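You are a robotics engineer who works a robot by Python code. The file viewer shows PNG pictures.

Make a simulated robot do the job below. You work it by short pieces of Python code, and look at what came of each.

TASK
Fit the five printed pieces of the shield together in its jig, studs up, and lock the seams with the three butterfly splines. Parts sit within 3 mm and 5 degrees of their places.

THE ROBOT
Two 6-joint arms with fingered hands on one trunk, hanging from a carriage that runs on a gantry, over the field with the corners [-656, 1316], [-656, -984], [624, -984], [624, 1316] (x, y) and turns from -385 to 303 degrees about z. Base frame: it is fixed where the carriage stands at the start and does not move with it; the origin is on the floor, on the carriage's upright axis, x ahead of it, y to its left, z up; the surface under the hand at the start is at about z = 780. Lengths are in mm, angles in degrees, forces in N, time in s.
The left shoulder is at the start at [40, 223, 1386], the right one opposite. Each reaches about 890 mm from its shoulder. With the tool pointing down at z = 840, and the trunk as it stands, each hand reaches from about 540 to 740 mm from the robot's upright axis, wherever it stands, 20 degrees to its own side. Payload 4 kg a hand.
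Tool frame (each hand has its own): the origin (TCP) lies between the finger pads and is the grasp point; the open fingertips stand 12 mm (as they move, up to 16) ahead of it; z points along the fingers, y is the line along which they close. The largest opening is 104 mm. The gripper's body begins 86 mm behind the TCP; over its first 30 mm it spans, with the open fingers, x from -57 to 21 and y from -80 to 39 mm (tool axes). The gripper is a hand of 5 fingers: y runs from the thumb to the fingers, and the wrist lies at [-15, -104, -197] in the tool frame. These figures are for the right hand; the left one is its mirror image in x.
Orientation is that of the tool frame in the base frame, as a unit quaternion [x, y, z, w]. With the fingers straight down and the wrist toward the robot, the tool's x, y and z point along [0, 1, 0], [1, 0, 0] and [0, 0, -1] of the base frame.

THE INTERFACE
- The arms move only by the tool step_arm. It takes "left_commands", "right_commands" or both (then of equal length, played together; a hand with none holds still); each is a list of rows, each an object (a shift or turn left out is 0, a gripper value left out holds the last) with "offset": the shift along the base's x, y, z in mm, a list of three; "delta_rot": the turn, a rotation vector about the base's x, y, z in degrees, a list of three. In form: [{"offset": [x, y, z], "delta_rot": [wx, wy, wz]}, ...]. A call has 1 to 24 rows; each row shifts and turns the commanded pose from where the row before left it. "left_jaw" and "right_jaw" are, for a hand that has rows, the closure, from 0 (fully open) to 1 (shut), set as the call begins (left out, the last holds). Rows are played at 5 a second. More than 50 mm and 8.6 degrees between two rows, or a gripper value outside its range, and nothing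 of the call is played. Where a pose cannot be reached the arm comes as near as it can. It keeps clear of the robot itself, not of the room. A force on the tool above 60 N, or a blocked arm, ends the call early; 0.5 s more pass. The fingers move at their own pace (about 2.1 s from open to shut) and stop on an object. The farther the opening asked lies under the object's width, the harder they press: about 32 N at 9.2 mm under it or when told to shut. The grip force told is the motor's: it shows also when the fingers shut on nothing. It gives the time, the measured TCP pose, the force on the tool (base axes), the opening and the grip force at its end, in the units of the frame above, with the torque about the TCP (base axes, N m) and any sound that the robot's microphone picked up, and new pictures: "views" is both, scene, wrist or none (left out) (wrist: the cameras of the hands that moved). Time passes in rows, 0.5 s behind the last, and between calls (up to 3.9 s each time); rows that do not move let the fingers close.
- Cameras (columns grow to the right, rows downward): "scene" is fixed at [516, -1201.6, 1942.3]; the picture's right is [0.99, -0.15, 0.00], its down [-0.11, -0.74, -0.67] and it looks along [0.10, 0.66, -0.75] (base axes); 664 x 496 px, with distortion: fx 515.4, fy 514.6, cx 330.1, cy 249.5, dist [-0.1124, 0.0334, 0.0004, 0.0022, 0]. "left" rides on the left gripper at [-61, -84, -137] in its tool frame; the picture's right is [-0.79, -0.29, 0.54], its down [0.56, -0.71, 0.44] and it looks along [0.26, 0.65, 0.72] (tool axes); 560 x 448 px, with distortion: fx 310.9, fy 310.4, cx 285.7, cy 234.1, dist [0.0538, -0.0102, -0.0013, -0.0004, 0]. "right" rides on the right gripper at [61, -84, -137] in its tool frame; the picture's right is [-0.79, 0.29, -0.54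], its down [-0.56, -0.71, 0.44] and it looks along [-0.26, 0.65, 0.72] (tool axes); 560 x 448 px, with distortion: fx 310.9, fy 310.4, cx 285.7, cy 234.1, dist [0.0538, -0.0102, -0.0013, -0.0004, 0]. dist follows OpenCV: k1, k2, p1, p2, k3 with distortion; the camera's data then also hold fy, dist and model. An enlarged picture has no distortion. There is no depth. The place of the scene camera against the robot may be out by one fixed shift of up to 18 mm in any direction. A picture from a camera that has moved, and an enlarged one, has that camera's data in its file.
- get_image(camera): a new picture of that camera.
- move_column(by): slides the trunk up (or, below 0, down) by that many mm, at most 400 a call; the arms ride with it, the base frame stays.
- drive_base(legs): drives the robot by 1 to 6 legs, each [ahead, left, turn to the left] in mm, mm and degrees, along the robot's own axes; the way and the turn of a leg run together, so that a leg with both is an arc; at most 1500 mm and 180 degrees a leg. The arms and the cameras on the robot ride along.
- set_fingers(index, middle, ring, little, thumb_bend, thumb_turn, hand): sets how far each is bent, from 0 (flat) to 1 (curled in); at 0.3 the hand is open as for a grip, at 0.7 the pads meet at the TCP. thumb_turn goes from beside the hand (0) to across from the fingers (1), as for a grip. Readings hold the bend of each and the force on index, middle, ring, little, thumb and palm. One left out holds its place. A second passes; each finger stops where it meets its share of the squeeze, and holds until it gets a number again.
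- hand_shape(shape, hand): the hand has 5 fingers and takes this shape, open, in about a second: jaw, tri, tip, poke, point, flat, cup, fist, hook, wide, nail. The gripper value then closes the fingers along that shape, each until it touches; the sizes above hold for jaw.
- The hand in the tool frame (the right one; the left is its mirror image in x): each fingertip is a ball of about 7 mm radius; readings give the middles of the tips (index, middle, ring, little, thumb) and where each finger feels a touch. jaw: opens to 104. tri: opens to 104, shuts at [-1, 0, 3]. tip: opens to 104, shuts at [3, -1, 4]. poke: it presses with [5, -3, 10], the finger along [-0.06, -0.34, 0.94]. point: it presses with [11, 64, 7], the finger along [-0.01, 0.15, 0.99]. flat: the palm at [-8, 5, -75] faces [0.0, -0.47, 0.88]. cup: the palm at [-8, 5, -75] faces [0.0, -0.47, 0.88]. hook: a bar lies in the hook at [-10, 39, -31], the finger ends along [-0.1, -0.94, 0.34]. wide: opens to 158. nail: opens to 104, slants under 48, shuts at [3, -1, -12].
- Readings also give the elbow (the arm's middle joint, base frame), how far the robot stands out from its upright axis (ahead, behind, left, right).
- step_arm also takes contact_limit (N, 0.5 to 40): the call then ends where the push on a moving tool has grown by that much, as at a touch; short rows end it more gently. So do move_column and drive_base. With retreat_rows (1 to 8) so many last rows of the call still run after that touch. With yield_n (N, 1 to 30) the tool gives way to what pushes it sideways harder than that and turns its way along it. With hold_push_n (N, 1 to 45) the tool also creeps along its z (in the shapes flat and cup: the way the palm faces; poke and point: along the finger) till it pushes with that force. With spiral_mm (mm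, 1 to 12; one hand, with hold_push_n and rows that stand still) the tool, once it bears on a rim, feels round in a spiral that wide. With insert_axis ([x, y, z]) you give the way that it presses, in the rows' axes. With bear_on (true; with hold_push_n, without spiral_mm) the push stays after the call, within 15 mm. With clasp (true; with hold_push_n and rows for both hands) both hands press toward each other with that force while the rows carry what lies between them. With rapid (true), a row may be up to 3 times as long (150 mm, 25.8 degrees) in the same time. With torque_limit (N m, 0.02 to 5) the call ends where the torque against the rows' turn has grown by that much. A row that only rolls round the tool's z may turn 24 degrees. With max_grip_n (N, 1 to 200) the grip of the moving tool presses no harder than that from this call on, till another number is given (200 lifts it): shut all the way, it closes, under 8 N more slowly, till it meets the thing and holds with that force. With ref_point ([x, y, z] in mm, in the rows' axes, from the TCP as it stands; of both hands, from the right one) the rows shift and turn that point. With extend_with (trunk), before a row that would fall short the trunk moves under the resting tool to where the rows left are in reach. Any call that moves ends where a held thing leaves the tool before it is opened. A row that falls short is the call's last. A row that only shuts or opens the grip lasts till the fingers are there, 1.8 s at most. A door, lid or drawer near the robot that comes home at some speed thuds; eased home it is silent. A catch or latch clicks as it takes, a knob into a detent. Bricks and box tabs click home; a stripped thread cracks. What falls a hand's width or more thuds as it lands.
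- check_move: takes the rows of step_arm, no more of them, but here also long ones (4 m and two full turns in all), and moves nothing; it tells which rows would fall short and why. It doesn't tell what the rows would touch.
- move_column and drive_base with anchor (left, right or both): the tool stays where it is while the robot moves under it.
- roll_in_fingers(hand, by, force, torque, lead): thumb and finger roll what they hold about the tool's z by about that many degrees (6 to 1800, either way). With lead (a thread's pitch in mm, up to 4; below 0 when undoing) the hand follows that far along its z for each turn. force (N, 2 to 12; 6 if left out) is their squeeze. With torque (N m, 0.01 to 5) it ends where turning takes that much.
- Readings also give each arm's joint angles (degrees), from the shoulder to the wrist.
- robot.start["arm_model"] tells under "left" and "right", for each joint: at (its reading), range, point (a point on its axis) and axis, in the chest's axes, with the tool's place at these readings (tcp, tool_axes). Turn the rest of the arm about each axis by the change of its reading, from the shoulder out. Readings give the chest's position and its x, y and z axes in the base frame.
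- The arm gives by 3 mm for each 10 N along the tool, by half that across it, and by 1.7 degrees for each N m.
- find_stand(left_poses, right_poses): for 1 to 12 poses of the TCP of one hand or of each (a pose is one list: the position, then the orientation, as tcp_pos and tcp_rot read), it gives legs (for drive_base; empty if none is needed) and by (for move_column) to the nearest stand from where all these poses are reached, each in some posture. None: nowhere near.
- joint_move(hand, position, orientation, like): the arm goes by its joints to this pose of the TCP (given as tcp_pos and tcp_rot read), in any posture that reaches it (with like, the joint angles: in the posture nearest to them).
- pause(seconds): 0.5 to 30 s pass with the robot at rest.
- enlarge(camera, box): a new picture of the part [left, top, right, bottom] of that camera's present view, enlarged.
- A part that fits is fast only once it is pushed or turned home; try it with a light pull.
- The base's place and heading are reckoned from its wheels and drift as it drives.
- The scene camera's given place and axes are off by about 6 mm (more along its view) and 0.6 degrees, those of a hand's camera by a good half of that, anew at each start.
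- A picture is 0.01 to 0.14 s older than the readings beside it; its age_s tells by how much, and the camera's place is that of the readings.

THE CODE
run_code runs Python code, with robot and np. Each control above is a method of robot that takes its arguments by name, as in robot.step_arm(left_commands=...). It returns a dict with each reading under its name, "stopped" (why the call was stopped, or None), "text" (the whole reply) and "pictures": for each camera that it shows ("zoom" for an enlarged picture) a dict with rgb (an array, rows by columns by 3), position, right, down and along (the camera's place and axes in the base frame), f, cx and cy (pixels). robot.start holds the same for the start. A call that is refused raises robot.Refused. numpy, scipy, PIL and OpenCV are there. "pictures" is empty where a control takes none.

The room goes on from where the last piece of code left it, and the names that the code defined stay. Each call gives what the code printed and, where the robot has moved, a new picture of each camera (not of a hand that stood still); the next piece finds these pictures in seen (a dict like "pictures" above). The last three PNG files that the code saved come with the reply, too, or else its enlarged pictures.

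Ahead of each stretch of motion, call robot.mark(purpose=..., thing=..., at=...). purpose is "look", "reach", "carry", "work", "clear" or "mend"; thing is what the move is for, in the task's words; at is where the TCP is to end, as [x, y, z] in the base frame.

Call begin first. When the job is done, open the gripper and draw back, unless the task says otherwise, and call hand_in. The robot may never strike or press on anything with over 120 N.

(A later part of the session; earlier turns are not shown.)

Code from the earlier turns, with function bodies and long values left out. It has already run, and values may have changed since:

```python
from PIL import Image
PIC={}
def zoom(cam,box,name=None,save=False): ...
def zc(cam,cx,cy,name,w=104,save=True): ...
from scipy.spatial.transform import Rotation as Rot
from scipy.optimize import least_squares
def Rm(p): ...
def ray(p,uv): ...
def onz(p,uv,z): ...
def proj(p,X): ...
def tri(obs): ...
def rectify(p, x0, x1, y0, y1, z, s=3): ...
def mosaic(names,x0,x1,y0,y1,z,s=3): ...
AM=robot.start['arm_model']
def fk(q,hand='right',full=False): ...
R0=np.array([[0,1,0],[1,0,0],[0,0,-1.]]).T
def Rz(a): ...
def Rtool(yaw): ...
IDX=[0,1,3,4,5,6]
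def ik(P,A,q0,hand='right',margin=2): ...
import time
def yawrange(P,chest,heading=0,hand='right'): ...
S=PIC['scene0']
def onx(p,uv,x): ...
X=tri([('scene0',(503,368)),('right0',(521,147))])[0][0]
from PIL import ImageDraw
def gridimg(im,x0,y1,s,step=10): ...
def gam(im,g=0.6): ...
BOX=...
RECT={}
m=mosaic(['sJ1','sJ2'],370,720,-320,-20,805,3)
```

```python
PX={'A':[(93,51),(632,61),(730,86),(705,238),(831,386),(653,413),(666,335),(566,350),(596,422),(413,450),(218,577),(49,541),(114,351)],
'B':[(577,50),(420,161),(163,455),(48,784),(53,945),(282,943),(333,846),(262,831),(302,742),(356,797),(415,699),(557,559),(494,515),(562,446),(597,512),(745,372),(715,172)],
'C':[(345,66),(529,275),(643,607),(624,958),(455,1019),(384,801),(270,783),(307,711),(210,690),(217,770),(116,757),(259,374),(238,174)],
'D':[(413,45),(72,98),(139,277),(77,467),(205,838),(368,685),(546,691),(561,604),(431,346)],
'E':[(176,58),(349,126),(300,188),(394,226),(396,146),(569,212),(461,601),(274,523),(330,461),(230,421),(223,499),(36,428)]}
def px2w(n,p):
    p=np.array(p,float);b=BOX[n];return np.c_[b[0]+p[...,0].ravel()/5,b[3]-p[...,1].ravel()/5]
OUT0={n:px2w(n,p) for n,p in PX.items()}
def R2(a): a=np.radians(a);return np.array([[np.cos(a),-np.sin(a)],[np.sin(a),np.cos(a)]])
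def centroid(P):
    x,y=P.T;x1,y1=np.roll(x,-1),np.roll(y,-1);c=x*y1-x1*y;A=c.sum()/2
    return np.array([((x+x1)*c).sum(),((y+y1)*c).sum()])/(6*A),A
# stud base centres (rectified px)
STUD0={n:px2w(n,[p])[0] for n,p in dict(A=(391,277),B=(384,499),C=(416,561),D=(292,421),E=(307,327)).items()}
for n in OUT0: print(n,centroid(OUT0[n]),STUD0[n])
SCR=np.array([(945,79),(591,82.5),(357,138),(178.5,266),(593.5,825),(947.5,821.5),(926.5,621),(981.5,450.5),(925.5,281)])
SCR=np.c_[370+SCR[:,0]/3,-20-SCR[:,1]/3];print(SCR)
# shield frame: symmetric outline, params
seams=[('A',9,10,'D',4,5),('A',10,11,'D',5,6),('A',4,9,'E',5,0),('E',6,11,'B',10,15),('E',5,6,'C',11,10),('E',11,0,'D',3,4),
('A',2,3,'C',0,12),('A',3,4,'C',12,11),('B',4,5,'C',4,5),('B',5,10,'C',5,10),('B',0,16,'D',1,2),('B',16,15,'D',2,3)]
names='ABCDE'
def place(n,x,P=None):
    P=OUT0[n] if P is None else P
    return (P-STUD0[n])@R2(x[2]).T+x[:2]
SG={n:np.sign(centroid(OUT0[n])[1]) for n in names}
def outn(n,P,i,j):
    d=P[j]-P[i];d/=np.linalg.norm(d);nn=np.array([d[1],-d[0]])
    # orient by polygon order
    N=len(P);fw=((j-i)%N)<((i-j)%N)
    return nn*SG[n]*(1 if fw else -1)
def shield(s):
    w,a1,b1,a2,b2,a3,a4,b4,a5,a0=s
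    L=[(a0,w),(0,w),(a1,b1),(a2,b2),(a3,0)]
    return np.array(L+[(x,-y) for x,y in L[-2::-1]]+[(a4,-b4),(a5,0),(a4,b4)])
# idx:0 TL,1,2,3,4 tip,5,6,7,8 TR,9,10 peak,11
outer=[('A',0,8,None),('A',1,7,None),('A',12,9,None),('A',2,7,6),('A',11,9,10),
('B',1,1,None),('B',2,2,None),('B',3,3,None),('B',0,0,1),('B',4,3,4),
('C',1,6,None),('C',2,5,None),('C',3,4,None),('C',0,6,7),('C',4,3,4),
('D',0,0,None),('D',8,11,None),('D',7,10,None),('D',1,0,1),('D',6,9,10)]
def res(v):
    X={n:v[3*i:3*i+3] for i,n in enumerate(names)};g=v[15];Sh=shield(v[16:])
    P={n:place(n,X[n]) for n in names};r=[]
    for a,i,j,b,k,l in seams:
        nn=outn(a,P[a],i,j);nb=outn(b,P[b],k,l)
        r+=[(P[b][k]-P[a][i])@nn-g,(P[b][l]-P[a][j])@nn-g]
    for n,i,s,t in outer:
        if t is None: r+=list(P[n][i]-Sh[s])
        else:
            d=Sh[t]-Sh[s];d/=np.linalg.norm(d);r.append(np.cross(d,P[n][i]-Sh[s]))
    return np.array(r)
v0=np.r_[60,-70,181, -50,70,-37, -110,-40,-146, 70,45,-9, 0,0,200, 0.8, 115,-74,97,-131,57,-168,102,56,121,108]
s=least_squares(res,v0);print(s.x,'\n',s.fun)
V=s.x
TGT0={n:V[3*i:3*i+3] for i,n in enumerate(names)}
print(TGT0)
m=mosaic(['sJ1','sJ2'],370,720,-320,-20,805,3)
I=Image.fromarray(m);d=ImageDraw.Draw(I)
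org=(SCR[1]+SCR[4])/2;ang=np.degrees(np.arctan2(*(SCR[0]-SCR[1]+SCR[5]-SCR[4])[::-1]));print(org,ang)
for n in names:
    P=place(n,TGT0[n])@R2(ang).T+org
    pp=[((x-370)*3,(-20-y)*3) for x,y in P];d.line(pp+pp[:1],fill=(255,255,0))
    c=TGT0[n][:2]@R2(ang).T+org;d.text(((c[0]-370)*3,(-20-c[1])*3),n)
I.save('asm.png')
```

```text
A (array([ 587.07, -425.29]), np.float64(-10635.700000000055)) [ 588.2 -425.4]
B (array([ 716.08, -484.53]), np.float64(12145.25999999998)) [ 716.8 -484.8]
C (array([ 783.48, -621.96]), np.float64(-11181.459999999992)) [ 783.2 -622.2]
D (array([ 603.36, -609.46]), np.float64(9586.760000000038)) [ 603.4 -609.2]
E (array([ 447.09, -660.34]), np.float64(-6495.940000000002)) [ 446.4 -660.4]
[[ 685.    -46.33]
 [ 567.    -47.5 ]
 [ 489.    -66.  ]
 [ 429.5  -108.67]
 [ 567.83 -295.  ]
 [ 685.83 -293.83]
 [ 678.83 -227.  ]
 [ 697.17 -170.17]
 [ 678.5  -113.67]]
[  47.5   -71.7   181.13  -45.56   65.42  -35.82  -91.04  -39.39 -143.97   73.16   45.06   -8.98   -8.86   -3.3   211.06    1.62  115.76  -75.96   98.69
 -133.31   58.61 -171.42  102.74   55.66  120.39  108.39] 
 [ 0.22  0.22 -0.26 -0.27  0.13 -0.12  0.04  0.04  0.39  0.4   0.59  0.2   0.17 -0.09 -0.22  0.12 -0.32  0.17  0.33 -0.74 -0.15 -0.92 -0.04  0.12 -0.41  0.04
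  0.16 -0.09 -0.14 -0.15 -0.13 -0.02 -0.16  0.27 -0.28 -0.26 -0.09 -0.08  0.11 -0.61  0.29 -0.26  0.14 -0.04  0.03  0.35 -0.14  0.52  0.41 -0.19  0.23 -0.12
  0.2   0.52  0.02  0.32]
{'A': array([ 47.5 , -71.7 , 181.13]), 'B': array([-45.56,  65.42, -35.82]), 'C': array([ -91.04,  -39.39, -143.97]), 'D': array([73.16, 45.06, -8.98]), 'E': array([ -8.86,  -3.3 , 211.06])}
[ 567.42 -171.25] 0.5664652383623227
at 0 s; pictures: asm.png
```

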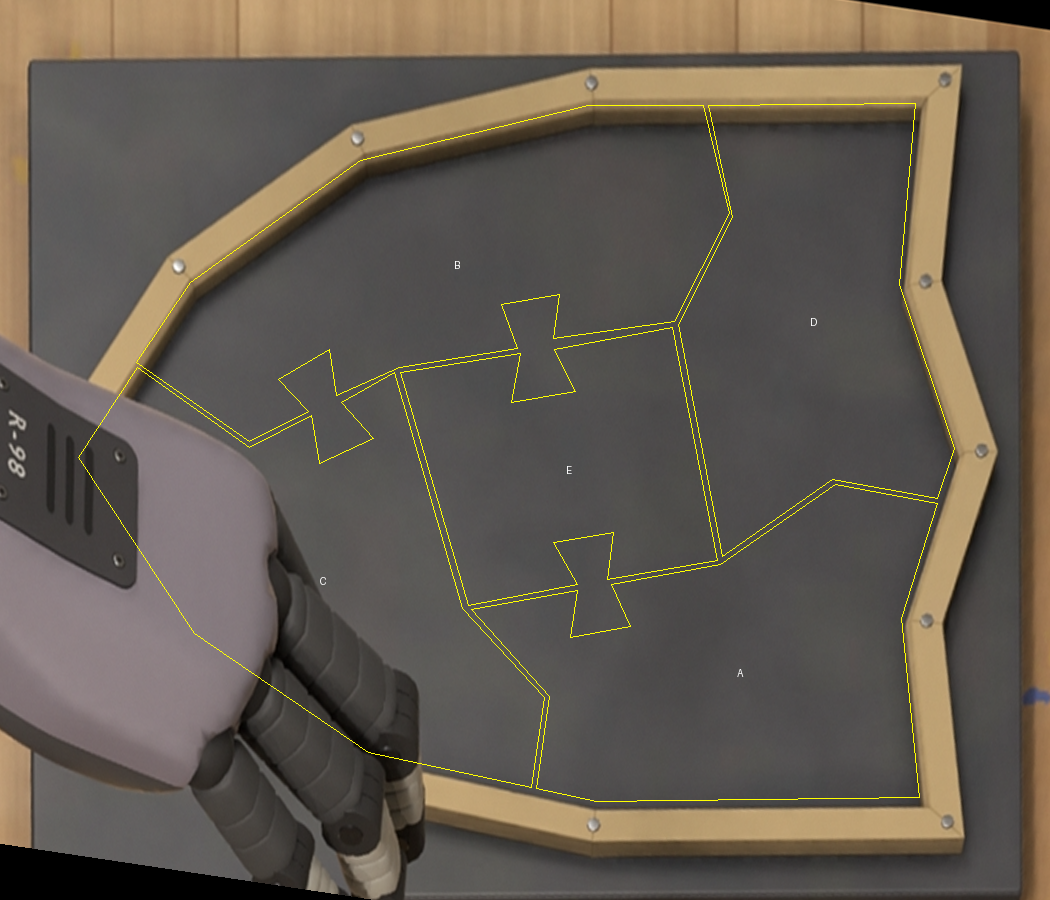

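```python
def rotb(a,th):
    K=np.array([[0,-a[2],a[1]],[a[2],0,-a[0]],[-a[1],a[0],0]])
    return np.eye(3)+np.sin(th)[:,None,None]*K+(1-np.cos(th))[:,None,None]*(K@K)
def fkb(Q,hand='right'):
    m=AM[hand];N=len(Q);R=np.tile(np.eye(3),(N,1,1));t=np.zeros((N,3));ps=[];ax=[]
    for k,i in enumerate(IDX):
        a=np.array(m['axis'][i]);a=a/np.linalg.norm(a);p=np.array(m['point'][i])
        ps.append(R@p+t);ax.append(R@a)
        Ri=rotb(a,np.radians(Q[:,k]-m['at'][i]));ti=p-Ri@p
        t=np.einsum('nij,nj->ni',R,ti)+t;R=R@Ri
    P=R@np.array(m['tcp'])+t;A=R@np.array(m['tool_axes']).T
    return P,A,np.stack(ps,1),np.stack(ax,1)
RG=np.array(AM['right']['range'])[IDX]
def ikb(P,A,Q,it=25,hand='right'):
    Q=Q.copy()
    for _ in range(it):
        p,a,ps,ax=fkb(Q,hand)
        e=np.c_[P-p,200*Rot.from_matrix(A@a.transpose(0,2,1)).as_rotvec()]
        J=np.concatenate([np.cross(ax,p[:,None]-ps),200*ax],2).transpose(0,2,1)
        dq=np.linalg.solve(J.transpose(0,2,1)@J+25*np.eye(6),np.einsum('nij,ni->nj',J,e)[...,None])[...,0]
        dq=np.degrees(dq);dq*=np.minimum(1,20/np.maximum(np.abs(dq).max(1,keepdims=True),1e-9))
        Q=np.clip(Q+dq,RG[:,0],RG[:,1])
    p,a,ps,ax=fkb(Q,hand)
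    e=np.c_[P-p,200*Rot.from_matrix(A@a.transpose(0,2,1)).as_rotvec()]
    J=np.concatenate([np.cross(ax,p[:,None]-ps),200*ax],2).transpose(0,2,1)
    return Q,np.linalg.norm(e,axis=1),np.linalg.svd(J,compute_uv=False)[:,-1],ps
def RtoolB(y): return Rot.from_euler('z',np.array(y,float).reshape(-1,1),degrees=True).as_matrix()@R0
QS=np.array(AM['right']['at'])[IDX]
# map: for positions in the chest frame the continuous yaw range
def yawmap(Pc):
    N=len(Pc);y0=np.degrees(np.arctan2(Pc[:,1]+223,Pc[:,0]-40))*0
    Q,e,sv,_=ikb(Pc,RtoolB(y0),np.tile([10,50,90,30,-60,20.],(N,1)),40)
    ok0=e<1;out=[]
    for sg in (-1,1):
        q=Q.copy();ok=ok0.copy();lim=np.zeros(N)
        for k in range(1,37):
            qn,e,sv,_=ikb(Pc,RtoolB(y0+sg*5*k),q,6)
            ok&=(e<1)&(np.abs(qn-q).max(1)<25)&(np.minimum(qn-RG[:,0],RG[:,1]-qn).min(1)>2);q=qn;lim[ok]=sg*5*k
        out.append(lim)
    return ok0,out[0],out[1],Q
xs=np.arange(200,751,50);ys=np.arange(100,-701,-100)
for dz in (-570,-470,-370,-270):
    Pc=np.array([[x,y,dz] for y in ys for x in xs],float)
    ok,lo,hi,Q=yawmap(Pc)
    print('dz',dz,'  x:',xs)
    for j,y in enumerate(ys):
        print('%5d'%y,' '.join(('%4d/%3d'%(lo[j*len(xs)+i],hi[j*len(xs)+i]) if ok[j*len(xs)+i] else '    -   ') for i in range(len(xs))))
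```

```text
dz -570   x: [200 250 300 350 400 450 500 550 600 650 700 750]
  100     -        -        -        -        -        -        -        -        -        -        -        -   
    0     -        -        -        -        -        -        -        -        -        -        -        -   
 -100     -        -        -        -        -        -        -       0/100  -40/ 75  -30/ 45     -        -   
 -200    0/120   -5/120  -10/115  -20/120  -35/125 -160/175 -140/135 -105/100  -75/ 70  -50/ 45     -        -   
 -300 -140/130 -140/125 -135/125 -140/120 -145/125 -165/165 -145/120 -110/ 85  -85/ 60  -55/ 30     -        -   
 -400 -140/145 -135/135 -140/130 -140/125 -155/135 -175/130 -140/ 90 -110/ 60  -80/ 40  -45/  5     -        -   
 -500     -    -150/145 -150/135 -165/145 -180/110 -150/ 75 -125/ 50 -100/ 30  -65/  5     -        -        -   
 -600    0/180 -180/  0 -180/ 90 -175/ 65 -150/ 45 -125/ 30 -100/ 15     -        -        -        -        -   
 -700  -15/ 30 -170/ 25 -150/ 20 -135/ 10   -5/  0     -        -        -        -        -        -        -   
dz -470   x: [200 250 300 350 400 450 500 550 600 650 700 750]
  100     -        -        -        -        -        -        -        -        -        -        -        -   
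    0     -        -        -        -        -        -        -        -        -        -        -        -   
 -100     -        -        -        -        -        -        -        -       0/  0  -15/ 75  -35/ 45     -   
 -200     -        -        -       0/ 95   -5/ 95  -15/100  -30/105 -150/140 -110/105  -80/ 75  -55/ 45     -   
 -300     -     -75/125 -115/115 -115/110 -115/105 -115/105 -120/105 -155/125 -115/ 90  -90/ 65  -60/ 35     -   
 -400     -        -    -110/ 45 -110/115 -115/110 -120/105 -130/110 -145/ 95 -115/ 70  -85/ 45  -55/ 15     -   
 -500     -        -        -    -115/115 -120/105 -135/110 -160/ 85 -130/ 60 -105/ 40  -75/ 15     -        -   
 -600     -        -        -    -135/ 15 -155/ 85 -160/ 60 -130/ 45 -110/ 25  -80/  0     -        -        -   
 -700     -        -        -    -165/ 40 -145/ 30 -125/ 15 -100/  0     -        -        -        -        -   
dz -370   x: [200 250 300 350 400 450 500 550 600 650 700 750]
  100     -        -        -        -        -        -        -        -        -        -        -        -   
    0     -        -        -        -        -        -        -        -        -        -        -        -   
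 -100     -        -        -        -        -        -        -        -        -       0/ 95  -15/ 70  -30/ 35
 -200     -        -        -        -        -       0/ 75  -10/ 80  -25/ 85 -115/105 -100/ 95  -75/ 65  -45/ 35
 -300     -        -        -       0/  0  -95/100  -95/ 90 -100/ 90 -105/ 90 -120/115 -110/ 85  -80/ 55  -50/ 25
 -400     -        -        -        -     -85/ 10  -90/ 95 -100/ 90 -110/ 90 -135/ 90 -105/ 65  -80/ 35  -40/  0
 -500     -        -        -        -        -     -95/ 90 -110/ 90 -150/ 85 -125/ 60  -95/ 35  -65/ 10     -   
 -600     -        -        -        -        -    -115/ 90 -155/ 65 -130/ 45 -105/ 25  -75/  0     -        -   
 -700     -        -        -        -        -    -145/ 35 -120/ 20 -100/  0     -        -        -        -   
dz -270   x: [200 250 300 350 400 450 500 550 600 650 700 750]
  100     -        -        -        -        -        -        -        -        -        -        -        -   
    0     -        -        -        -        -        -        -        -        -        -        -        -   
 -100     -        -        -        -        -        -        -        -        -        -      -5/ 80  -40/ 50
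 -200     -        -        -        -        -        -       0/ 25  -15/ 55  -40/ 70 -115/105  -85/ 75  -60/ 50
 -300     -        -        -        -        -     -75/ 85  -75/ 75  -80/ 70  -90/ 75 -120/ 95  -90/ 65  -65/ 40
 -400     -        -        -        -        -     -40/ 10  -65/ 80  -80/ 75 -100/ 75 -115/ 75  -90/ 50  -60/ 20
 -500     -        -        -        -        -        -     -75/ 75  -95/ 70 -135/ 70 -105/ 45  -80/ 20     -   
 -600     -        -        -        -        -        -    -100/ 70 -140/ 55 -115/ 35  -85/ 10     -        -   
 -700     -        -        -        -        -        -    -130/ 30 -110/ 10     -        -        -        -
at 0 s; pictures: none, as the robot has not moved
```

```python
from scipy.interpolate import RegularGridInterpolator as RGI
gx=np.arange(50,701,25);gy=np.arange(-800,1,25);gz=np.array([-670,-620,-570,-520,-470])
G=np.array([[x,y,z] for x in gx for y in gy for z in gz],float)
t0=time.time()
def yawmap2(Pc):
    N=len(Pc);y0=np.round(np.degrees(np.arctan2(Pc[:,1]+223,Pc[:,0]-40))/5)*5+10
    Q,e,sv,_=ikb(Pc,RtoolB(y0),np.tile([10,50,90,30,-60,20.],(N,1)),30)
    ok0=e<1;out=[]
    for sg in (-1,1):
        q=Q.copy();ok=ok0.copy();lim=y0.copy()
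        for k in range(1,34):
            ii=np.where(ok)[0]
            if not len(ii):break
            qn,e,sv,_=ikb(Pc[ii],RtoolB(y0[ii]+sg*5*k),q[ii],4)
            g=(e<1)&(np.abs(qn-q[ii]).max(1)<20)&(np.minimum(qn-RG[:,0],RG[:,1]-qn).min(1)>3)
            ok[ii]=g;q[ii]=qn;lim[ok]=(y0+sg*5*k)[ok]
        out.append(lim)
    return ok0,out[0],out[1]
ok,lo,hi=yawmap2(G)
lo[~ok]=100;hi[~ok]=-100
sh=(len(gx),len(gy),len(gz))
LO=RGI((gx,gy,gz),lo.reshape(sh),bounds_error=False,fill_value=100);HI=RGI((gx,gy,gz),hi.reshape(sh),bounds_error=False,fill_value=-100)
print(time.time()-t0)
JOB={n:(STUD0[n],TGT0[n][:2]@R2(ang).T+org,TGT0[n][2]+ang) for n in names}
print(JOB)
cands=np.array([[bx,by,h,cz] for bx in range(50,451,25) for by in range(-400,151,25) for h in range(-10,71,5) for cz in (1336,1361,1386,1411,1436)],float)
def rng(p,c):
    d=np.array(p)-c[:,:2];a=np.radians(-c[:,2])
    x=np.cos(a)*d[:,0]-np.sin(a)*d[:,1];y=np.sin(a)*d[:,0]+np.cos(a)*d[:,1]
    l=np.maximum(LO(np.c_[x,y,810-c[:,3]]),LO(np.c_[x,y,865-c[:,3]]));h=np.minimum(HI(np.c_[x,y,810-c[:,3]]),HI(np.c_[x,y,865-c[:,3]]))
    return l+c[:,2],h+c[:,2]
sc=[];ch=[]
for n in 'CBDAE':
    p,t,rot=JOB[n];l1,h1=rng(p,cands);l2,h2=rng(t,cands)
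    opts=[(23.07+45*k,23.07+45*k-r) for k in range(-5,5) for r in (rot,rot-360,rot+360) if abs(r)<230]
    M=np.array([np.minimum.reduce([fp-l2,h2-fp,fg-l1,h1-fg]) for fp,fg in opts])
    sc.append(M.max(0));ch.append(np.array(opts)[M.argmax(0)])
sc=np.array(sc);tot=sc.min(0)
for i in np.argsort(-tot)[:25]:
    print(cands[i],sc[:,i].round(),[tuple(int(v) for v in c[i][::-1]) for c in ch])
```

```text
17.48833394050598
{'A': (array([ 588.2, -425.4]), array([ 615.62, -242.48]), np.float64(181.696572253322)), 'B': (array([ 716.8, -484.8]), array([ 521.21, -106.28]), np.float64(-35.25598345957329)), 'C': (array([ 783.2, -622.2]), array([ 476.77, -211.54]), np.float64(-143.40605197616512)), 'D': (array([ 603.4, -609.2]), array([ 640.13, -125.47]), np.float64(-8.41008595958309)), 'E': (array([ 446.4, -660.4]), array([ 558.59, -174.63]), np.float64(211.62890812526766))}
[  75. -400.   45. 1436.] [16.  8. 30. 26. 13.] [(-58, 158), (103, 68), (31, 23), (-68, 113), (-98, 113)]
[  75. -375.   45. 1436.] [ 9.  5.  3. 23. 10.] [(-58, 158), (103, 68), (31, 23), (-68, 113), (-98, 113)]
[ 100. -400.   45. 1436.] [13.  1. 14. 22. 13.] [(-58, 158), (103, 68), (31, 23), (-68, 113), (-98, 113)]
[ 100. -350.   40. 1436.] [ 4.  0. 16. 33. 16.] [(-58, 158), (103, 68), (31, 23), (111, -66), (-98, 113)]
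[  75. -400.   40. 1436.] [18. -0.  6. 19. 12.] [(-58, 158), (103, 68), (31, 23), (-68, 113), (-98, 113)]
[  50. -350.   45. 1436.] [-2. 15. 33. 27.  9.] [(-58, 158), (58, 23), (31, 23), (-68, 113), (-98, 113)]
[  75. -375.   40. 1436.] [12. -2. 22. 25. 20.] [(-58, 158), (103, 68), (31, 23), (-68, 113), (-98, 113)]
[  75. -350.   40. 1436.] [ 7. -3. 43. 31. 17.] [(-58, 158), (103, 68), (31, 23), (-68, 113), (-98, 113)]
[  50. -375.   45. 1436.] [-4. -2. 34. 21. 12.] [(-58, 158), (58, 23), (31, 23), (-68, 113), (-98, 113)]
[  50. -400.   40. 1411.] [14. -4. 14. 18. -2.] [(-58, 158), (103, 68), (31, 23), (-68, 113), (-98, 113)]
[  50. -400.   50. 1436.] [15. 44. -4. 24.  3.] [(-58, 158), (58, 23), (31, 23), (156, -21), (-98, 113)]
[ 100. -300.   35. 1436.] [-4.  0. 21. 44. 22.] [(-58, 158), (103, 68), (31, 23), (111, -66), (-98, 113)]
[  75. -325.   40. 1436.] [ 3. -6. 31. 32. 15.] [(-58, 158), (103, 68), (31, 23), (111, -66), (-98, 113)]
[ 100. -275.   35. 1436.] [-7. -6. 44. 52. 12.] [(-58, 158), (103, 68), (31, 23), (111, -66), (-53, 158)]
[  75. -300.   40. 1436.] [ 1. -8. 24. 47. 15.] [(-58, 158), (103, 68), (-13, -21), (111, -66), (-53, 158)]
[  50. -400.   45. 1436.] [ 7. -9. 14. 16. 13.] [(-58, 158), (103, 68), (31, 23), (-68, 113), (-98, 113)]
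[  50. -375.   40. 1411.] [ 10.  -5.  36.  23. -11.] [(-58, 158), (103, 68), (31, 23), (-68, 113), (-53, 158)]
[  50. -400.   40. 1386.] [ -3.   4.  35.  16. -11.] [(-58, 158), (103, 68), (31, 23), (-68, 113), (-53, 158)]
[  75. -350.   35. 1436.] [-12. -12.  23.  21.  23.] [(-58, 158), (103, 68), (31, 23), (-68, 113), (-98, 113)]
[  75. -375.   40. 1411.] [-12.   3.  45.  22.  -1.] [(-58, 158), (103, 68), (31, 23), (-68, 113), (-53, 158)]
[ 400.   25.   -5. 1436.] [ -2.   4. -12.  28.  47.] [(-103, 113), (103, 68), (31, 23), (-113, 68), (-143, 68)]
[  50. -350.   35. 1411.] [  3. -14.  36.  19.   3.] [(-58, 158), (103, 68), (31, 23), (-68, 113), (-98, 113)]
[ 100. -375.   40. 1436.] [-14.  -7.  41.  27.  18.] [(-103, 113), (103, 68), (31, 23), (-68, 113), (-98, 113)]
[  75. -325.   35. 1436.] [  1. -14.  44.  27.  24.] [(-58, 158), (103, 68), (31, 23), (-68, 113), (-98, 113)]
[  75. -400.   40. 1411.] [-16. -13.  33.  22.  -3.] [(-103, 113), (103, 68), (31, 23), (-68, 113), (-98, 113)]
at 0 s; pictures: none, as the robot has not moved
```

```python
cands=np.array([[bx,by,h,cz] for bx in range(0,401,25) for by in range(-450,151,25) for h in range(-10,71,5) for cz in (1361,1386,1411,1436,1461)],float)
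def score(cands):
    sc=[];ch=[]
    for n in 'BDAE':
        p,t,rot=JOB[n];l1,h1=rng(p,cands);l2,h2=rng(t,cands)
        opts=[(23.07+45*k,23.07+45*k-r) for k in range(-5,5) for r in (rot,rot-360,rot+360) if abs(r)<230]
        M=np.array([np.minimum.reduce([fp-l2,h2-fp,fg-l1,h1-fg]) for fp,fg in opts])
        sc.append(M.max(0));ch.append(np.array(opts)[M.argmax(0)])
    for p,y,per in [(JOB['C'][1],23,45),((415,-403),-55,180),((454,-492),80,180),((586,-340),3,180),((478,-155),27,90),((549,-136),10,90),((567,-215),10,90)]:
        l,h=rng(p,cands);o=np.arange(-8,8)*per+y
        M=np.array([np.minimum(f-l,h-f) for f in o]);sc.append(M.max(0));ch.append(np.c_[o[M.argmax(0)],o[M.argmax(0)]])
    return np.array(sc),ch
sc,ch=score(cands);tot=sc.min(0)
for i in np.argsort(-tot)[:25]:
    print(cands[i],sc[:,i].round(),[tuple(int(v) for v in c[i][::-1]) for c in ch[:4]],[int(c[i][0]) for c in ch[4:]])
```

```text
[ 100.    0.   20. 1436.] [ 24.  28.  43.  28. 123.  56.  50. 135. 113. 131. 130.] [(-31, -66), (-58, -66), (-113, 68), (-98, 113)] [23, -55, -100, 3, 27, 10, 10]
[  75.  -25.   25. 1436.] [ 23.  36.  43.  33. 129.  56.  41. 131. 118. 126. 126.] [(-31, -66), (-58, -66), (-113, 68), (-98, 113)] [23, -55, -100, 3, 27, 10, 10]
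[   0. -250.   35. 1436.] [ 23.  34.  20.  17. 119.  45.  80. 127.  64.  77. 101.] [(13, -21), (31, 23), (-113, 68), (-98, 113)] [23, -55, 80, 3, 117, 10, 10]
[  25. -225.   35. 1461.] [ 20.  17.  20.  26. 135.  56.  46. 128.  67.  84. 110.] [(13, -21), (31, 23), (-113, 68), (-98, 113)] [23, -55, 80, 3, 117, 10, 10]
[  25. -125.   30. 1436.] [ 16.  34.  32.  44. 127.  56.  34. 133. 124. 135. 135.] [(-31, -66), (-13, -21), (-113, 68), (-98, 113)] [23, -55, -100, 3, 27, 10, 10]
[  25. -175.   30. 1436.] [ 15.  30.  26.  41. 128.  50.  16. 131.  41. 108. 134.] [(13, -21), (-13, -21), (-113, 68), (-98, 113)] [23, -55, -100, 3, 27, 10, 10]
[   0. -200.   35. 1436.] [ 16.  19.  27.  27. 128.  46.  14. 128. 124.  99. 121.] [(-31, -66), (-13, -21), (-113, 68), (-98, 113)] [23, -55, -100, 3, 27, 10, 10]
[ 125.   25.   20. 1436.] [ 14.  32.  53.  30. 127.  31.  46. 134. 117. 126. 127.] [(-31, -66), (-58, -66), (-113, 68), (-98, 113)] [23, -55, -100, 3, 27, 10, 10]
[   0. -225.   35. 1436.] [ 17.  14.  25.  23. 128.  45.  38. 130. 105.  86. 110.] [(13, -21), (31, 23), (-113, 68), (-98, 113)] [23, -55, 80, 3, 27, 10, 10]
[  50.  -75.   25. 1436.] [ 13.  27.  35.  38. 122.  61.  43. 134. 118. 131. 133.] [(-31, -66), (-13, -21), (-113, 68), (-98, 113)] [23, -55, -100, 3, 27, 10, 10]
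[  75.  -50.   25. 1436.] [ 13.  36.  39.  17. 126.  66.  39. 128. 114. 126. 126.] [(-31, -66), (-58, -66), (-68, 113), (-98, 113)] [23, -55, -100, 3, 27, 10, 10]
[  50. -350.   45. 1461.] [ 20.  22.  22.  13.  81.  54.  90. 115.  62.  57.  92.] [(58, 23), (31, 23), (156, -21), (-98, 113)] [68, 125, 80, 3, 117, 10, 10]
[ 125.    0.   20. 1461.] [ 12.  29.  42.  38. 130.  48.  48. 132. 121. 141. 142.] [(-31, -66), (-58, -66), (-113, 68), (-98, 113)] [23, -55, -100, 3, 27, 10, 10]
[  25. -375.   45. 1436.] [ 21.  16.  16.  12.  83.  45.  97. 116.  49.  49.  83.] [(58, 23), (31, 23), (156, -21), (-98, 113)] [68, 125, 80, 3, 117, 10, 10]
[  25. -225.   35. 1436.] [ 32.  23.  30.  11. 122.  46.  18. 120.  41.  99. 130.] [(13, -21), (-13, -21), (111, -66), (-98, 113)] [23, -55, 80, 3, 117, 10, 10]
[ 100. -450.   50. 1461.] [ 19.  11.  28.  11.  58.  50. 106. 106.  43.  27.  65.] [(103, 68), (76, 68), (156, -21), (-98, 113)] [113, 125, 80, 3, 117, 100, 10]
[  25. -325.   40. 1436.] [ 11.  35.  12.  18.  75.  42.  89. 120.  62.  62.  94.] [(58, 23), (31, 23), (156, -21), (-98, 113)] [68, 125, 80, 3, 117, 10, 10]
[ 175.   75.   15. 1436.] [ 21.  20.  58.  27. 127.  11.  54. 135. 117. 125. 131.] [(-31, -66), (-58, -66), (-113, 68), (-98, 113)] [23, -55, -100, 3, 27, 10, 10]
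[   0. -325.   40. 1436.] [ 17.  14.   9.  10. 110.  42.  89. 116.  44.  53.  83.] [(13, -21), (31, 23), (-113, 68), (-98, 113)] [23, 125, 80, 3, 117, 10, 10]
[ 100. -450.   50. 1436.] [ 12.  24.  19.   9.  50.  43. 101.  94.  42.  40.  80.] [(103, 68), (31, 23), (156, -21), (-98, 113)] [113, 125, 80, 3, 117, 100, 10]
[  75. -450.   50. 1436.] [ 16.   9.  22.  10.  65.  45. 102.  98.  49.  30.  74.] [(103, 68), (31, 23), (-68, 113), (-98, 113)] [113, 125, 80, 3, 117, 100, 10]
[  25. -300.   40. 1461.] [ 12.  18.   9.  19. 119.  51.  85. 121.  57.  62.  90.] [(13, -21), (31, 23), (-113, 68), (-98, 113)] [68, 125, 80, 3, 117, 10, 10]
[  50. -300.   40. 1461.] [  9.  32.  15.  11.  86.  52.  82. 120.  73.  69. 104.] [(58, 23), (31, 23), (-68, 113), (-98, 113)] [68, -55, 80, 3, 117, 10, 10]
[  50. -350.   45. 1436.] [ 15.  33.  27.   9.  55.  49.  90. 101.  81.  70. 109.] [(58, 23), (31, 23), (-68, 113), (-98, 113)] [68, 125, 80, 3, 117, 10, 10]
[  25. -350.   45. 1436.] [ 22.  27.  19.   9. 101.  49.  90. 109.  65.  63.  94.] [(13, -21), (31, 23), (156, -21), (-98, 113)] [68, 125, 80, 3, 117, 10, 10]
at 0 s; pictures: none, as the robot has not moved
```

```python
ST=robot.start
def cur_pose(r=None):
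    r=ST if r is None else r
    return np.array(r['right_tcp_pos'],float),Rot.from_quat(r['right_tcp_rot']).as_matrix()
def emu(stand,wps,start_yaw=0):
    bx,by,h,cz=stand;P,A=cur_pose();rows=[];y=start_yaw
    for p,yaw in wps:
        q=Rz(-h)@(np.array(p,float)-[bx,by,cz])+[0,0,1386.5];yw=yaw-h
        n=max(1,int(np.ceil(abs(yw-y)/90)))
        for k in range(n): rows.append(dict(offset=list((q-P)/n),delta_rot=[0,0,(yw-y)/n]))
        P=q;y=yw
    return robot.check_move(right_commands=rows)['text']
main=(100,0,20,1436)
def seq(n,fg,fp):
    p,t,_=JOB[n]
    return [([*p,900],fg),([*p,808],fg),([*p,870],fg),([*t,870],fp),([*t,812],fp),([*t,870],fp)]
for n,fg,fp in [('B',-31.6,-66.9),('D',-58.5,-66.9),('D',-13.5,-21.9),('A',-113.6,68.1),('E',-98.5,113.1)]:
    print(n,emu(main,seq(n,fg,fp)))
for fp in (113.1,-66.9,-111.9):
    print('Cplace',fp,emu(main,[([*JOB['C'][1],900],20),([*JOB['C'][1],870],fp),([*JOB['C'][1],812],fp)]))
for fg in (-103.5,31.5,76.5):
  for st in [(261,-119,20,1436),(230,-230,20,1436)]:
    print('Cpick',st,fg,emu(st,[([*JOB['C'][0],900],-20),([*JOB['C'][0],870],fg),([*JOB['C'][0],808],fg)]))
print(onz(S,[(175,172),(340,150),(357,150),(130,85),(70,140)],0))
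```

```text
B right hand would fall short: row 4, 5, 6 (row 4: the arm would meet the robot's body; short by 57.0 mm and 5.0 degrees; another posture of the arm reaches the last pose; with extend_with the robot looks for a place from which the rows are in reach)
right fingertips at the last pose, as now bent (base frame): [[372.0, -301.0, 818.0], [351.0, -303.0, 817.0], [330.0, -304.0, 821.0], [306.0, -302.0, 839.0], [355.0, -185.0, 819.0]]
D right hand would fall short: row 1, 2 (row 1: the arm can't take that pose from this posture; short by 359.0 mm and 78.0 degrees; another posture of the arm reaches the last pose; with extend_with the robot looks for a place from which the rows are in reach)
right fingertips at the last pose, as now bent (base frame): [[477.0, -360.0, 818.0], [457.0, -362.0, 817.0], [436.0, -363.0, 821.0], [411.0, -360.0, 839.0], [460.0, -244.0, 819.0]]
D right hand would fall short: row 1, 2, 3, 4 (row 1: the arm can't take that pose from this posture; short by 360.0 mm and 33.0 degrees; another posture of the arm reaches the last pose; with extend_with the robot looks for a place from which the rows are in reach)
right fingertips at the last pose, as now bent (base frame): [[514.0, -333.0, 818.0], [501.0, -349.0, 817.0], [487.0, -365.0, 821.0], [468.0, -380.0, 839.0], [419.0, -263.0, 819.0]]
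A every row is in reach
right fingertips at the last pose, as now bent (base frame): [[431.0, -354.0, 818.0], [447.0, -367.0, 817.0], [463.0, -381.0, 821.0], [478.0, -400.0, 839.0], [361.0, -448.0, 819.0]]
E right hand would fall short: row 1, 2, 3, 4, 5, 6 (row 1: the arm can't take that pose from this posture; short by 229.0 mm and 59.0 degrees; another posture of the arm reaches the last pose; with extend_with the robot looks for a place from which the rows are in reach)
right fingertips at the last pose, as now bent (base frame): [[356.0, -264.0, 818.0], [377.0, -261.0, 817.0], [398.0, -260.0, 821.0], [422.0, -263.0, 839.0], [373.0, -380.0, 819.0]]
Cplace 113.1 every row is in reach
right fingertips at the last pose, as now bent (base frame): [[266.0, -270.0, 760.0], [287.0, -268.0, 759.0], [308.0, -267.0, 763.0], [332.0, -270.0, 781.0], [284.0, -386.0, 761.0]]
Cplace -66.9 every row is in reach
right fingertips at the last pose, as now bent (base frame): [[294.0, -385.0, 760.0], [274.0, -387.0, 759.0], [253.0, -388.0, 763.0], [228.0, -385.0, 781.0], [277.0, -269.0, 761.0]]
Cplace -111.9 every row is in reach
right fingertips at the last pose, as now bent (base frame): [[250.0, -378.0, 760.0], [234.0, -365.0, 759.0], [218.0, -351.0, 763.0], [203.0, -332.0, 781.0], [320.0, -284.0, 761.0]]
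Cpick (261, -119, 20, 1436) -103.5 right hand would fall short: row 1 (row 1: the arm can't take that pose from this posture; short by 263.0 mm and 38.0 degrees; another posture of the arm reaches the last pose; with extend_with the robot looks for a place from which the rows are in reach)
right fingertips at the last pose, as now bent (base frame): [[294.0, -706.0, 756.0], [276.0, -695.0, 755.0], [259.0, -684.0, 759.0], [241.0, -667.0, 777.0], [350.0, -602.0, 757.0]]
Cpick (230, -230, 20, 1436) -103.5 every row is in reach
right fingertips at the last pose, as now bent (base frame): [[362.0, -612.0, 756.0], [343.0, -601.0, 755.0], [326.0, -590.0, 759.0], [308.0, -573.0, 777.0], [417.0, -509.0, 757.0]]
Cpick (261, -119, 20, 1436) 31.5 right hand would fall short: row 1 (row 1: the arm can't take that pose from this posture; short by 263.0 mm and 38.0 degrees; another posture of the arm reaches the last pose; with extend_with the robot looks for a place from which the rows are in reach)
right fingertips at the last pose, as now bent (base frame): [[372.0, -629.0, 756.0], [377.0, -649.0, 755.0], [381.0, -670.0, 759.0], [382.0, -694.0, 777.0], [259.0, -663.0, 757.0]]
Cpick (230, -230, 20, 1436) 31.5 every row is in reach
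right fingertips at the last pose, as now bent (base frame): [[439.0, -535.0, 756.0], [444.0, -556.0, 755.0], [448.0, -576.0, 759.0], [449.0, -601.0, 777.0], [327.0, -570.0, 757.0]]
Cpick (261, -119, 20, 1436) 76.5 right hand would fall short: row 1, 3, 4 (row 1: the arm can't take that pose from this posture; short by 263.0 mm and 38.0 degrees; the last pose is in reach with the trunk moved by -200.0 mm; with extend_with the robot looks for a place from which the rows are in reach)
right fingertips at the last pose, as now bent (base frame): [[340.0, -597.0, 756.0], [358.0, -608.0, 755.0], [376.0, -619.0, 759.0], [393.0, -636.0, 777.0], [285.0, -701.0, 757.0]]
Cpick (230, -230, 20, 1436) 76.5 right hand would fall short: row 4 (row 4: the arm is stretched; short by 14.0 mm and 0.0 degrees; the last pose is in reach with the trunk moved by -100.0 mm; with extend_with the robot looks for a place from which the rows are in reach)
right fingertips at the last pose, as now bent (base frame): [[407.0, -503.0, 756.0], [425.0, -514.0, 755.0], [443.0, -526.0, 759.0], [461.0, -542.0, 777.0], [352.0, -607.0, 757.0]]
[[ -45.06 1256.92    0.  ]
 [ 954.73 1310.96    0.  ]
 [1057.83 1295.59    0.  ]
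 [-445.27 2338.68    0.  ]
 [-762.4  1709.64    0.  ]]
at 0 s; pictures: scene
```

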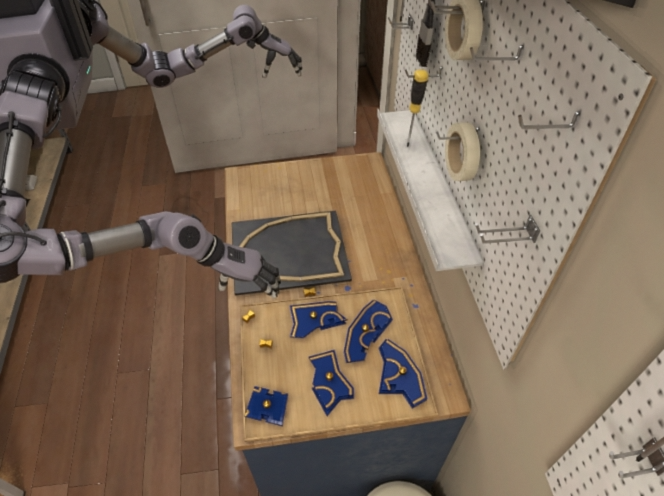

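```python
def sim(stands,wps,Q0,step=25,ystep=6):
    """stands (N,4), wps list of (p,yaw) in world; first wp is where Q0 is"""
    stands=np.atleast_2d(np.array(stands,float));N=len(stands);Q=np.tile(Q0,(N,1)) if np.ndim(Q0)==1 else Q0.copy()
    Rh=Rot.from_euler('z',-stands[:,2:3],degrees=True).as_matrix();o=stands[:,[0,1,3]]
    out=[]
    for (p0,y0),(p1,y1) in zip(wps[:-1],wps[1:]):
        p0=np.array(p0,float);p1=np.array(p1,float)
        n=int(max(1,np.linalg.norm(p1-p0)/step,abs(y1-y0)/ystep))
        E=np.zeros(N);SV=np.full(N,1e9);DQ=np.zeros(N);MG=np.full(N,1e9);RO=np.full(N,1e9)
        for k in range(1,n+1):
            p=p0+(p1-p0)*k/n;y=y0+(y1-y0)*k/n
            Qn,e,sv,ps=ikb(np.einsum('nij,nj->ni',Rh,p-o),RtoolB(y-stands[:,2]),Q,4)
            E=np.maximum(E,e);SV=np.minimum(SV,sv);DQ=np.maximum(DQ,np.abs(Qn-Q).max(1));Q=Qn
            MG=np.minimum(MG,np.minimum(Q-RG[:,0],RG[:,1]-Q).min(1));RO=np.minimum(RO,Q[:,1])
        out.append(dict(Q=Q.copy(),e=E,sv=SV,dq=DQ,mg=MG,roll=RO,elbow=ps[:,2]))
    return out
def show(stand,wps,Q0=None,first=None):
    bx,by,h,cz=stand
    if first is None: first=(Rz(h)@np.array(AM['right']['tcp'])+[bx,by,cz],h)
    o=sim([stand],[first]+wps,QS if Q0 is None else Q0)
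    for w,r in zip(wps,o): print(np.round(w[0]),round(w[1]),'Q',r['Q'][0].round(),'e %.1f sv %.0f dq %.0f mg %.0f'%(r['e'][0],r['sv'][0],r['dq'][0],r['mg'][0]),r['elbow'][0].round())
for n,fg,fp in [('B',-31.6,-66.9),('D',-58.5,-66.9),('A',-113.6,68.1),('E',-98.5,113.1)]:
    print(n);show(main,seq(n,fg,fp))
show(main,[([*JOB['C'][1],900],20),([*JOB['C'][1],870],-111.9)])
```

```text
B
[ 717. -485.  900.] -32 Q [ -1.  41.  69.  13. -47.  53.] e 0.0 sv 23 dq 7 mg 29 [  65. -449. -260.]
[ 717. -485.  808.] -32 Q [ 13.  32.  39.   6. -28.  46.] e 0.0 sv 47 dq 13 mg 37 [ 134. -403. -280.]
[ 717. -485.  870.] -32 Q [  2.  38.  62.  11. -42.  51.] e 0.0 sv 60 dq 13 mg 50 [  81. -433. -271.]
[ 521. -106.  870.] -67 Q [ -7. -20.  87. -57. -81.  94.] e 0.0 sv 77 dq 6 mg 3 [  32. -107. -325.]
[ 521. -106.  812.] -67 Q [ -5. -17.  74. -56. -75. 104.] e 0.0 sv 96 dq 7 mg 5 [  43. -125. -331.]
[ 521. -106.  870.] -67 Q [ -7. -20.  87. -57. -81.  94.] e 0.0 sv 100 dq 7 mg 3 [  32. -107. -325.]
D
[ 603. -609.  900.] -58 Q [-25.  54.  74.  16. -48.  92.] e 55.6 sv 1 dq 40 mg 14 [ -16. -503. -195.]
[ 603. -609.  808.] -58 Q [ -5.  39.  45.   5. -34.  80.] e 0.0 sv 56 dq 12 mg 43 [  49. -442. -267.]
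[ 603. -609.  870.] -58 Q [-18.  49.  66.  12. -45.  87.] e 0.0 sv 65 dq 12 mg 48 [  -2. -481. -226.]
[ 640. -125.  870.] -67 Q [ 11.  -9.  69. -46. -83.  96.] e 0.0 sv 77 dq 4 mg 14 [ 136. -171. -328.]
[ 640. -125.  812.] -67 Q [ 14.  -8.  55. -47. -74. 104.] e 0.0 sv 85 dq 8 mg 15 [ 150. -178. -324.]
[ 640. -125.  870.] -67 Q [ 11.  -9.  69. -46. -83.  96.] e 0.0 sv 94 dq 8 mg 14 [ 136. -171. -328.]
A
[ 588. -425.  900.] -114 Q [   1.   29.   81.   -0. -106.  127.] e 0.0 sv 15 dq 5 mg 9 [  74. -387. -302.]
[ 588. -425.  808.] -114 Q [  7.  22.  57.  -7. -88. 128.] e 0.0 sv 77 dq 9 mg 15 [ 111. -352. -312.]
[ 588. -425.  870.] -114 Q [   2.   26.   74.   -3. -100.  127.] e 0.0 sv 85 dq 9 mg 15 [  83. -375. -307.]
[ 616. -242.  870.] 68 Q [ -6.  35.  90.  66. -61. -57.] e 0.0 sv 69 dq 9 mg 17 [  41. -422. -282.]
[ 616. -242.  812.] 68 Q [ -1.  30.  77.  65. -59. -68.] e 0.0 sv 73 dq 7 mg 53 [  64. -393. -300.]
[ 616. -242.  870.] 68 Q [ -6.  35.  90.  66. -61. -57.] e 0.0 sv 77 dq 7 mg 54 [  41. -422. -282.]
E
[ 446. -660.  900.] -98 Q [-56.  68.  86.  32. -57. 143.] e 192.4 sv 0 dq 40 mg 0 [ -50. -542.  -98.]
[ 446. -660.  808.] -98 Q [-26.  44.  60.  14. -56. 120.] e 0.0 sv 64 dq 13 mg 23 [ -41. -462. -236.]
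[ 446. -660.  870.] -98 Q [-43.  57.  79.  25. -60. 132.] e 0.0 sv 64 dq 10 mg 23 [ -66. -511. -158.]
[ 559. -175.  870.] 113 Q [  2.  24.  90.  61. -93. -91.] e 0.0 sv 20 dq 17 mg 12 [  81. -362. -314.]
[ 559. -175.  812.] 113 Q [   5.   20.   76.   56.  -88. -101.] e 0.0 sv 87 dq 7 mg 24 [ 101. -339. -320.]
[ 559. -175.  870.] 113 Q [  2.  24.  90.  61. -93. -91.] e 0.0 sv 94 dq 7 mg 22 [  81. -362. -314.]
[ 477. -212.  900.] 20 Q [-37.  16. 121.   6. -47.  11.] e 0.0 sv 15 dq 6 mg 20 [-134. -319. -282.]
[ 477. -212.  870.] -112 Q [  -6.   -6.   92.  -34. -110.  128.] e 0.0 sv 81 dq 6 mg 5 [  33. -187. -344.]
at 0 s; pictures: none, as the robot has not moved
```

```python
def jac(Q):
    p,a,ps,ax=fkb(np.atleast_2d(Q));return np.concatenate([np.cross(ax,p[:,None]-ps),200*ax],2).transpose(0,2,1)
def info(Q):
    J=jac(Q);return np.sign(np.linalg.det(J))*np.linalg.svd(J,compute_uv=False)[:,-1]
print(info(QS),info(np.array([[13,32,39,6,-28,46],[-1,30,77,65,-59,-68],[-43,57,79,25,-60,132],[-37,16,121,6,-47,11],[2,24,90,61,-93,-91.]])))
def allik(p,yaw,N=300,seed=0):
    rs=np.random.RandomState(seed);Q=RG[:,0]+rs.rand(N,6)*(RG[:,1]-RG[:,0])
    Q,e,sv,ps=ikb(np.tile(p,(N,1)).astype(float),RtoolB([yaw]*N),Q,60)
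    U=[]
    for q in Q[e<.3]:
        if all(np.abs(q-u).max()>3 for u in U):U.append(q)
    return np.array(U)
U=allik(AM['right']['tcp'],0);print(np.c_[U,info(U)])
for p,y in [([420,-600,-536],-20),([440,-480,-536],0),([440,-480,-450],0),([500,-480,-364],0),([500,-480,-450],0),([440,-400,-364],0)]:
    U=allik(p,y);print(p,y);print(np.c_[U,info(U)])
```

```text
[-9.01] [-47.05 -72.83 -63.33 -85.77 -96.68]
[[ -26.95   76.38  117.55   40.08  -41.52   42.7    -9.02]
 [ -39.32  105.74   97.76 -106.53   13.75 -146.83  -13.  ]
 [ -19.76   82.17   97.94 -109.23   35.12 -166.24   27.16]
 [ -34.46   85.12  116.75   35.1   -33.44   54.46    8.38]]
[420, -600, -536] -20
[[ -8.67  43.91  80.6   32.67 -39.06  20.54 -62.34]]
[440, -480, -536] 0
[[  -8.39   35.5    92.52   34.09  -46.69    2.02  -75.83]
 [  -6.92   46.42   74.27 -119.05   36.67  160.78   48.39]]
[440, -480, -450] 0
[[-13.3   47.95 106.54  37.01 -52.    15.56 -72.31]]
[500, -480, -364] 0
[[   2.83   47.69  106.49   41.42  -67.64   13.12  -65.43]
 [ -55.21  131.42   87.54 -121.16   -1.93 -107.38   11.31]]
[500, -480, -450] 0
[[   2.43   37.79   95.97   35.55  -60.23    4.21  -88.23]
 [   4.02   49.54   78.01 -123.3    49.8   168.05   66.28]]
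[440, -400, -364] 0
[[  -9.49   45.05  125.06   30.88  -71.69   25.36  -47.93]
 [  -8.04   66.72  108.97 -127.27   54.67 -158.53   54.04]
 [ -51.09  107.3   119.77    3.74  -29.25  104.04   38.75]]
at 0 s; pictures: none, as the robot has not moved
```

```python
def simq(stands,wps,step=35,ystep=8):
    stands=np.atleast_2d(np.array(stands,float));N=len(stands)
    Rh=Rot.from_euler('z',-stands[:,2:3],degrees=True).as_matrix();o=stands[:,[0,1,3]]
    # reach the first wp from a good reference pose
    pc=np.einsum('nij,nj->ni',Rh,np.array(wps[0][0],float)-o);yc=wps[0][1]-stands[:,2]
    Q=np.tile([2.43,37.79,95.97,35.55,-60.23,4.21],(N,1));pr=np.array([500,-480,-450.])
    for t in np.linspace(0,1,13)[1:]:
        Q,e,sv,ps=ikb(pr+(pc-pr)*min(1,t*1.2),RtoolB(yc*t),Q,3)
    Q,e,sv,ps=ikb(pc,RtoolB(yc),Q,4)
    qual=np.full(N,9.)
    for (p0,y0),(p1,y1) in zip(wps[:-1],wps[1:]):
        p0=np.array(p0,float);p1=np.array(p1,float)
        n=int(max(1,np.linalg.norm(p1-p0)/step,abs(y1-y0)/ystep))
        for k in range(0,n+1):
            ii=np.where(qual>0.2)[0]
            if not len(ii): return qual
            p=p0+(p1-p0)*k/n;y=y0+(y1-y0)*k/n
            Qn,e,sv,ps=ikb(np.einsum('nij,nj->ni',Rh[ii],p-o[ii]),RtoolB(y-stands[ii,2]),Q[ii],3)
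            dq=np.abs(Qn-Q[ii]).max(1);Q[ii]=Qn
            mg=np.minimum(Qn-RG[:,0],RG[:,1]-Qn).min(1)
            sg=np.linalg.det(jac(Qn))<0
            qual[ii]=np.minimum.reduce([qual[ii],np.where((e<1.5)&sg,9,0),sv/40,mg/8,(-ps[:,2,1]-150)/30,22/np.maximum(dq,1)])
    return qual
cands=np.array([[bx,by,h,cz] for bx in range(0,301,25) for by in range(-300,251,25) for h in range(-10,51,10) for cz in (1336,1386,1436)],float)
# prefilter by shoulder distance
shd=cands[:,:2]+np.array([R2(h)@[40,-223] for h in cands[:,2]])
k=(np.linalg.norm(shd-JOB['B'][0],axis=1)<680)&(np.linalg.norm(shd-JOB['E'][0],axis=1)<640)&(np.linalg.norm(shd-JOB['C'][1],axis=1)>200)
cands=cands[k];print(len(cands))
t0=time.time()
def best(n,cands,ks=range(-3,4)):
    p,t,rot=JOB[n]
    opts=[(23.07+45*k-r,23.07+45*k) for k in ks for r in (rot,rot-360,rot+360) if abs(r)<230 and abs(23.07+45*k-r)<135]
    M=np.array([simq(cands,[([*p,806],fg),([*p,875],fg),([*t,875],fp),([*t,812],fp)]) for fg,fp in opts])
    return M,opts
RES={}
alive=np.arange(len(cands))
for n in 'EA':
    M,opts=best(n,cands[alive]);RES[n]=({i:M[:,j] for j,i in enumerate(alive)},opts)
    alive=alive[M.max(0)>0.8];print(n,len(alive),time.time()-t0)
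```

```text
3114
E 275 31.737335443496704
A 245 37.96046257019043
at 0 s; pictures: none, as the robot has not moved
```

```python
for n in 'BD':
    M,opts=best(n,cands[alive]);RES[n]=({i:M[:,j] for j,i in enumerate(alive)},opts)
    alive=alive[M.max(0)>0.6];print(n,len(alive),time.time()-t0)
tot=np.array([min(RES[n][0][i].max() for n in 'BDAE') for i in alive])
for j in np.argsort(-tot)[:25]:
    i=alive[j]
    print(cands[i],round(tot[j],2),' | '.join(n+' '+','.join('%d>%d:%.1f'%(*o,q) for o,q in zip(RES[n][1],RES[n][0][i]) if q>0.8) for n in 'BDAE'))
```

```text
B 0 42.17733836174011
D 0 43.22962760925293
at 0 s; pictures: none, as the robot has not moved
```

```python
cands=np.array([[*(np.array([sx,sy])-R2(h)@[40,-223]),h,cz] for sx in range(60,451,30) for sy in range(-700,-49,30) for h in range(-30,76,15) for cz in (1286,1361,1436)],float)
shd=cands[:,:2]+np.array([R2(h)@[40,-223] for h in cands[:,2]])
t0=time.time();ALL={}
def best2(n,cands,shd):
    p,t,rot=JOB[n]
    opts=[(23.07+45*k-r,23.07+45*k) for k in range(-4,5) for r in (rot,rot-360,rot+360) if abs(r)<230 and abs(23.07+45*k-r)<170]
    M=np.zeros((len(opts),len(cands)))
    l1,h1=rng(p,cands);l2,h2=rng(t,cands)
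    for j,(fg,fp) in enumerate(opts):
        d1=np.linalg.norm(shd-p,axis=1);d2=np.linalg.norm(shd-t,axis=1)
        k=(d1<700)&(d2<700)&(d1>200)&(d2>200)&(np.abs(fg-cands[:,2])<165)&(np.abs(fp-cands[:,2])<150)
        if k.any(): M[j,k]=simq(cands[k],[([*p,806],fg),([*p,875],fg),([*t,875],fp),([*t,812],fp)],45,10)
    return M,opts
for n in 'CB':
    ALL[n]=best2(n,cands,shd);print(n,(ALL[n][0].max(0)>0.8).sum(),time.time()-t0)
```

```text
C 150 39.27470898628235
B 304 88.27613639831543
at 0 s; pictures: none, as the robot has not moved
```

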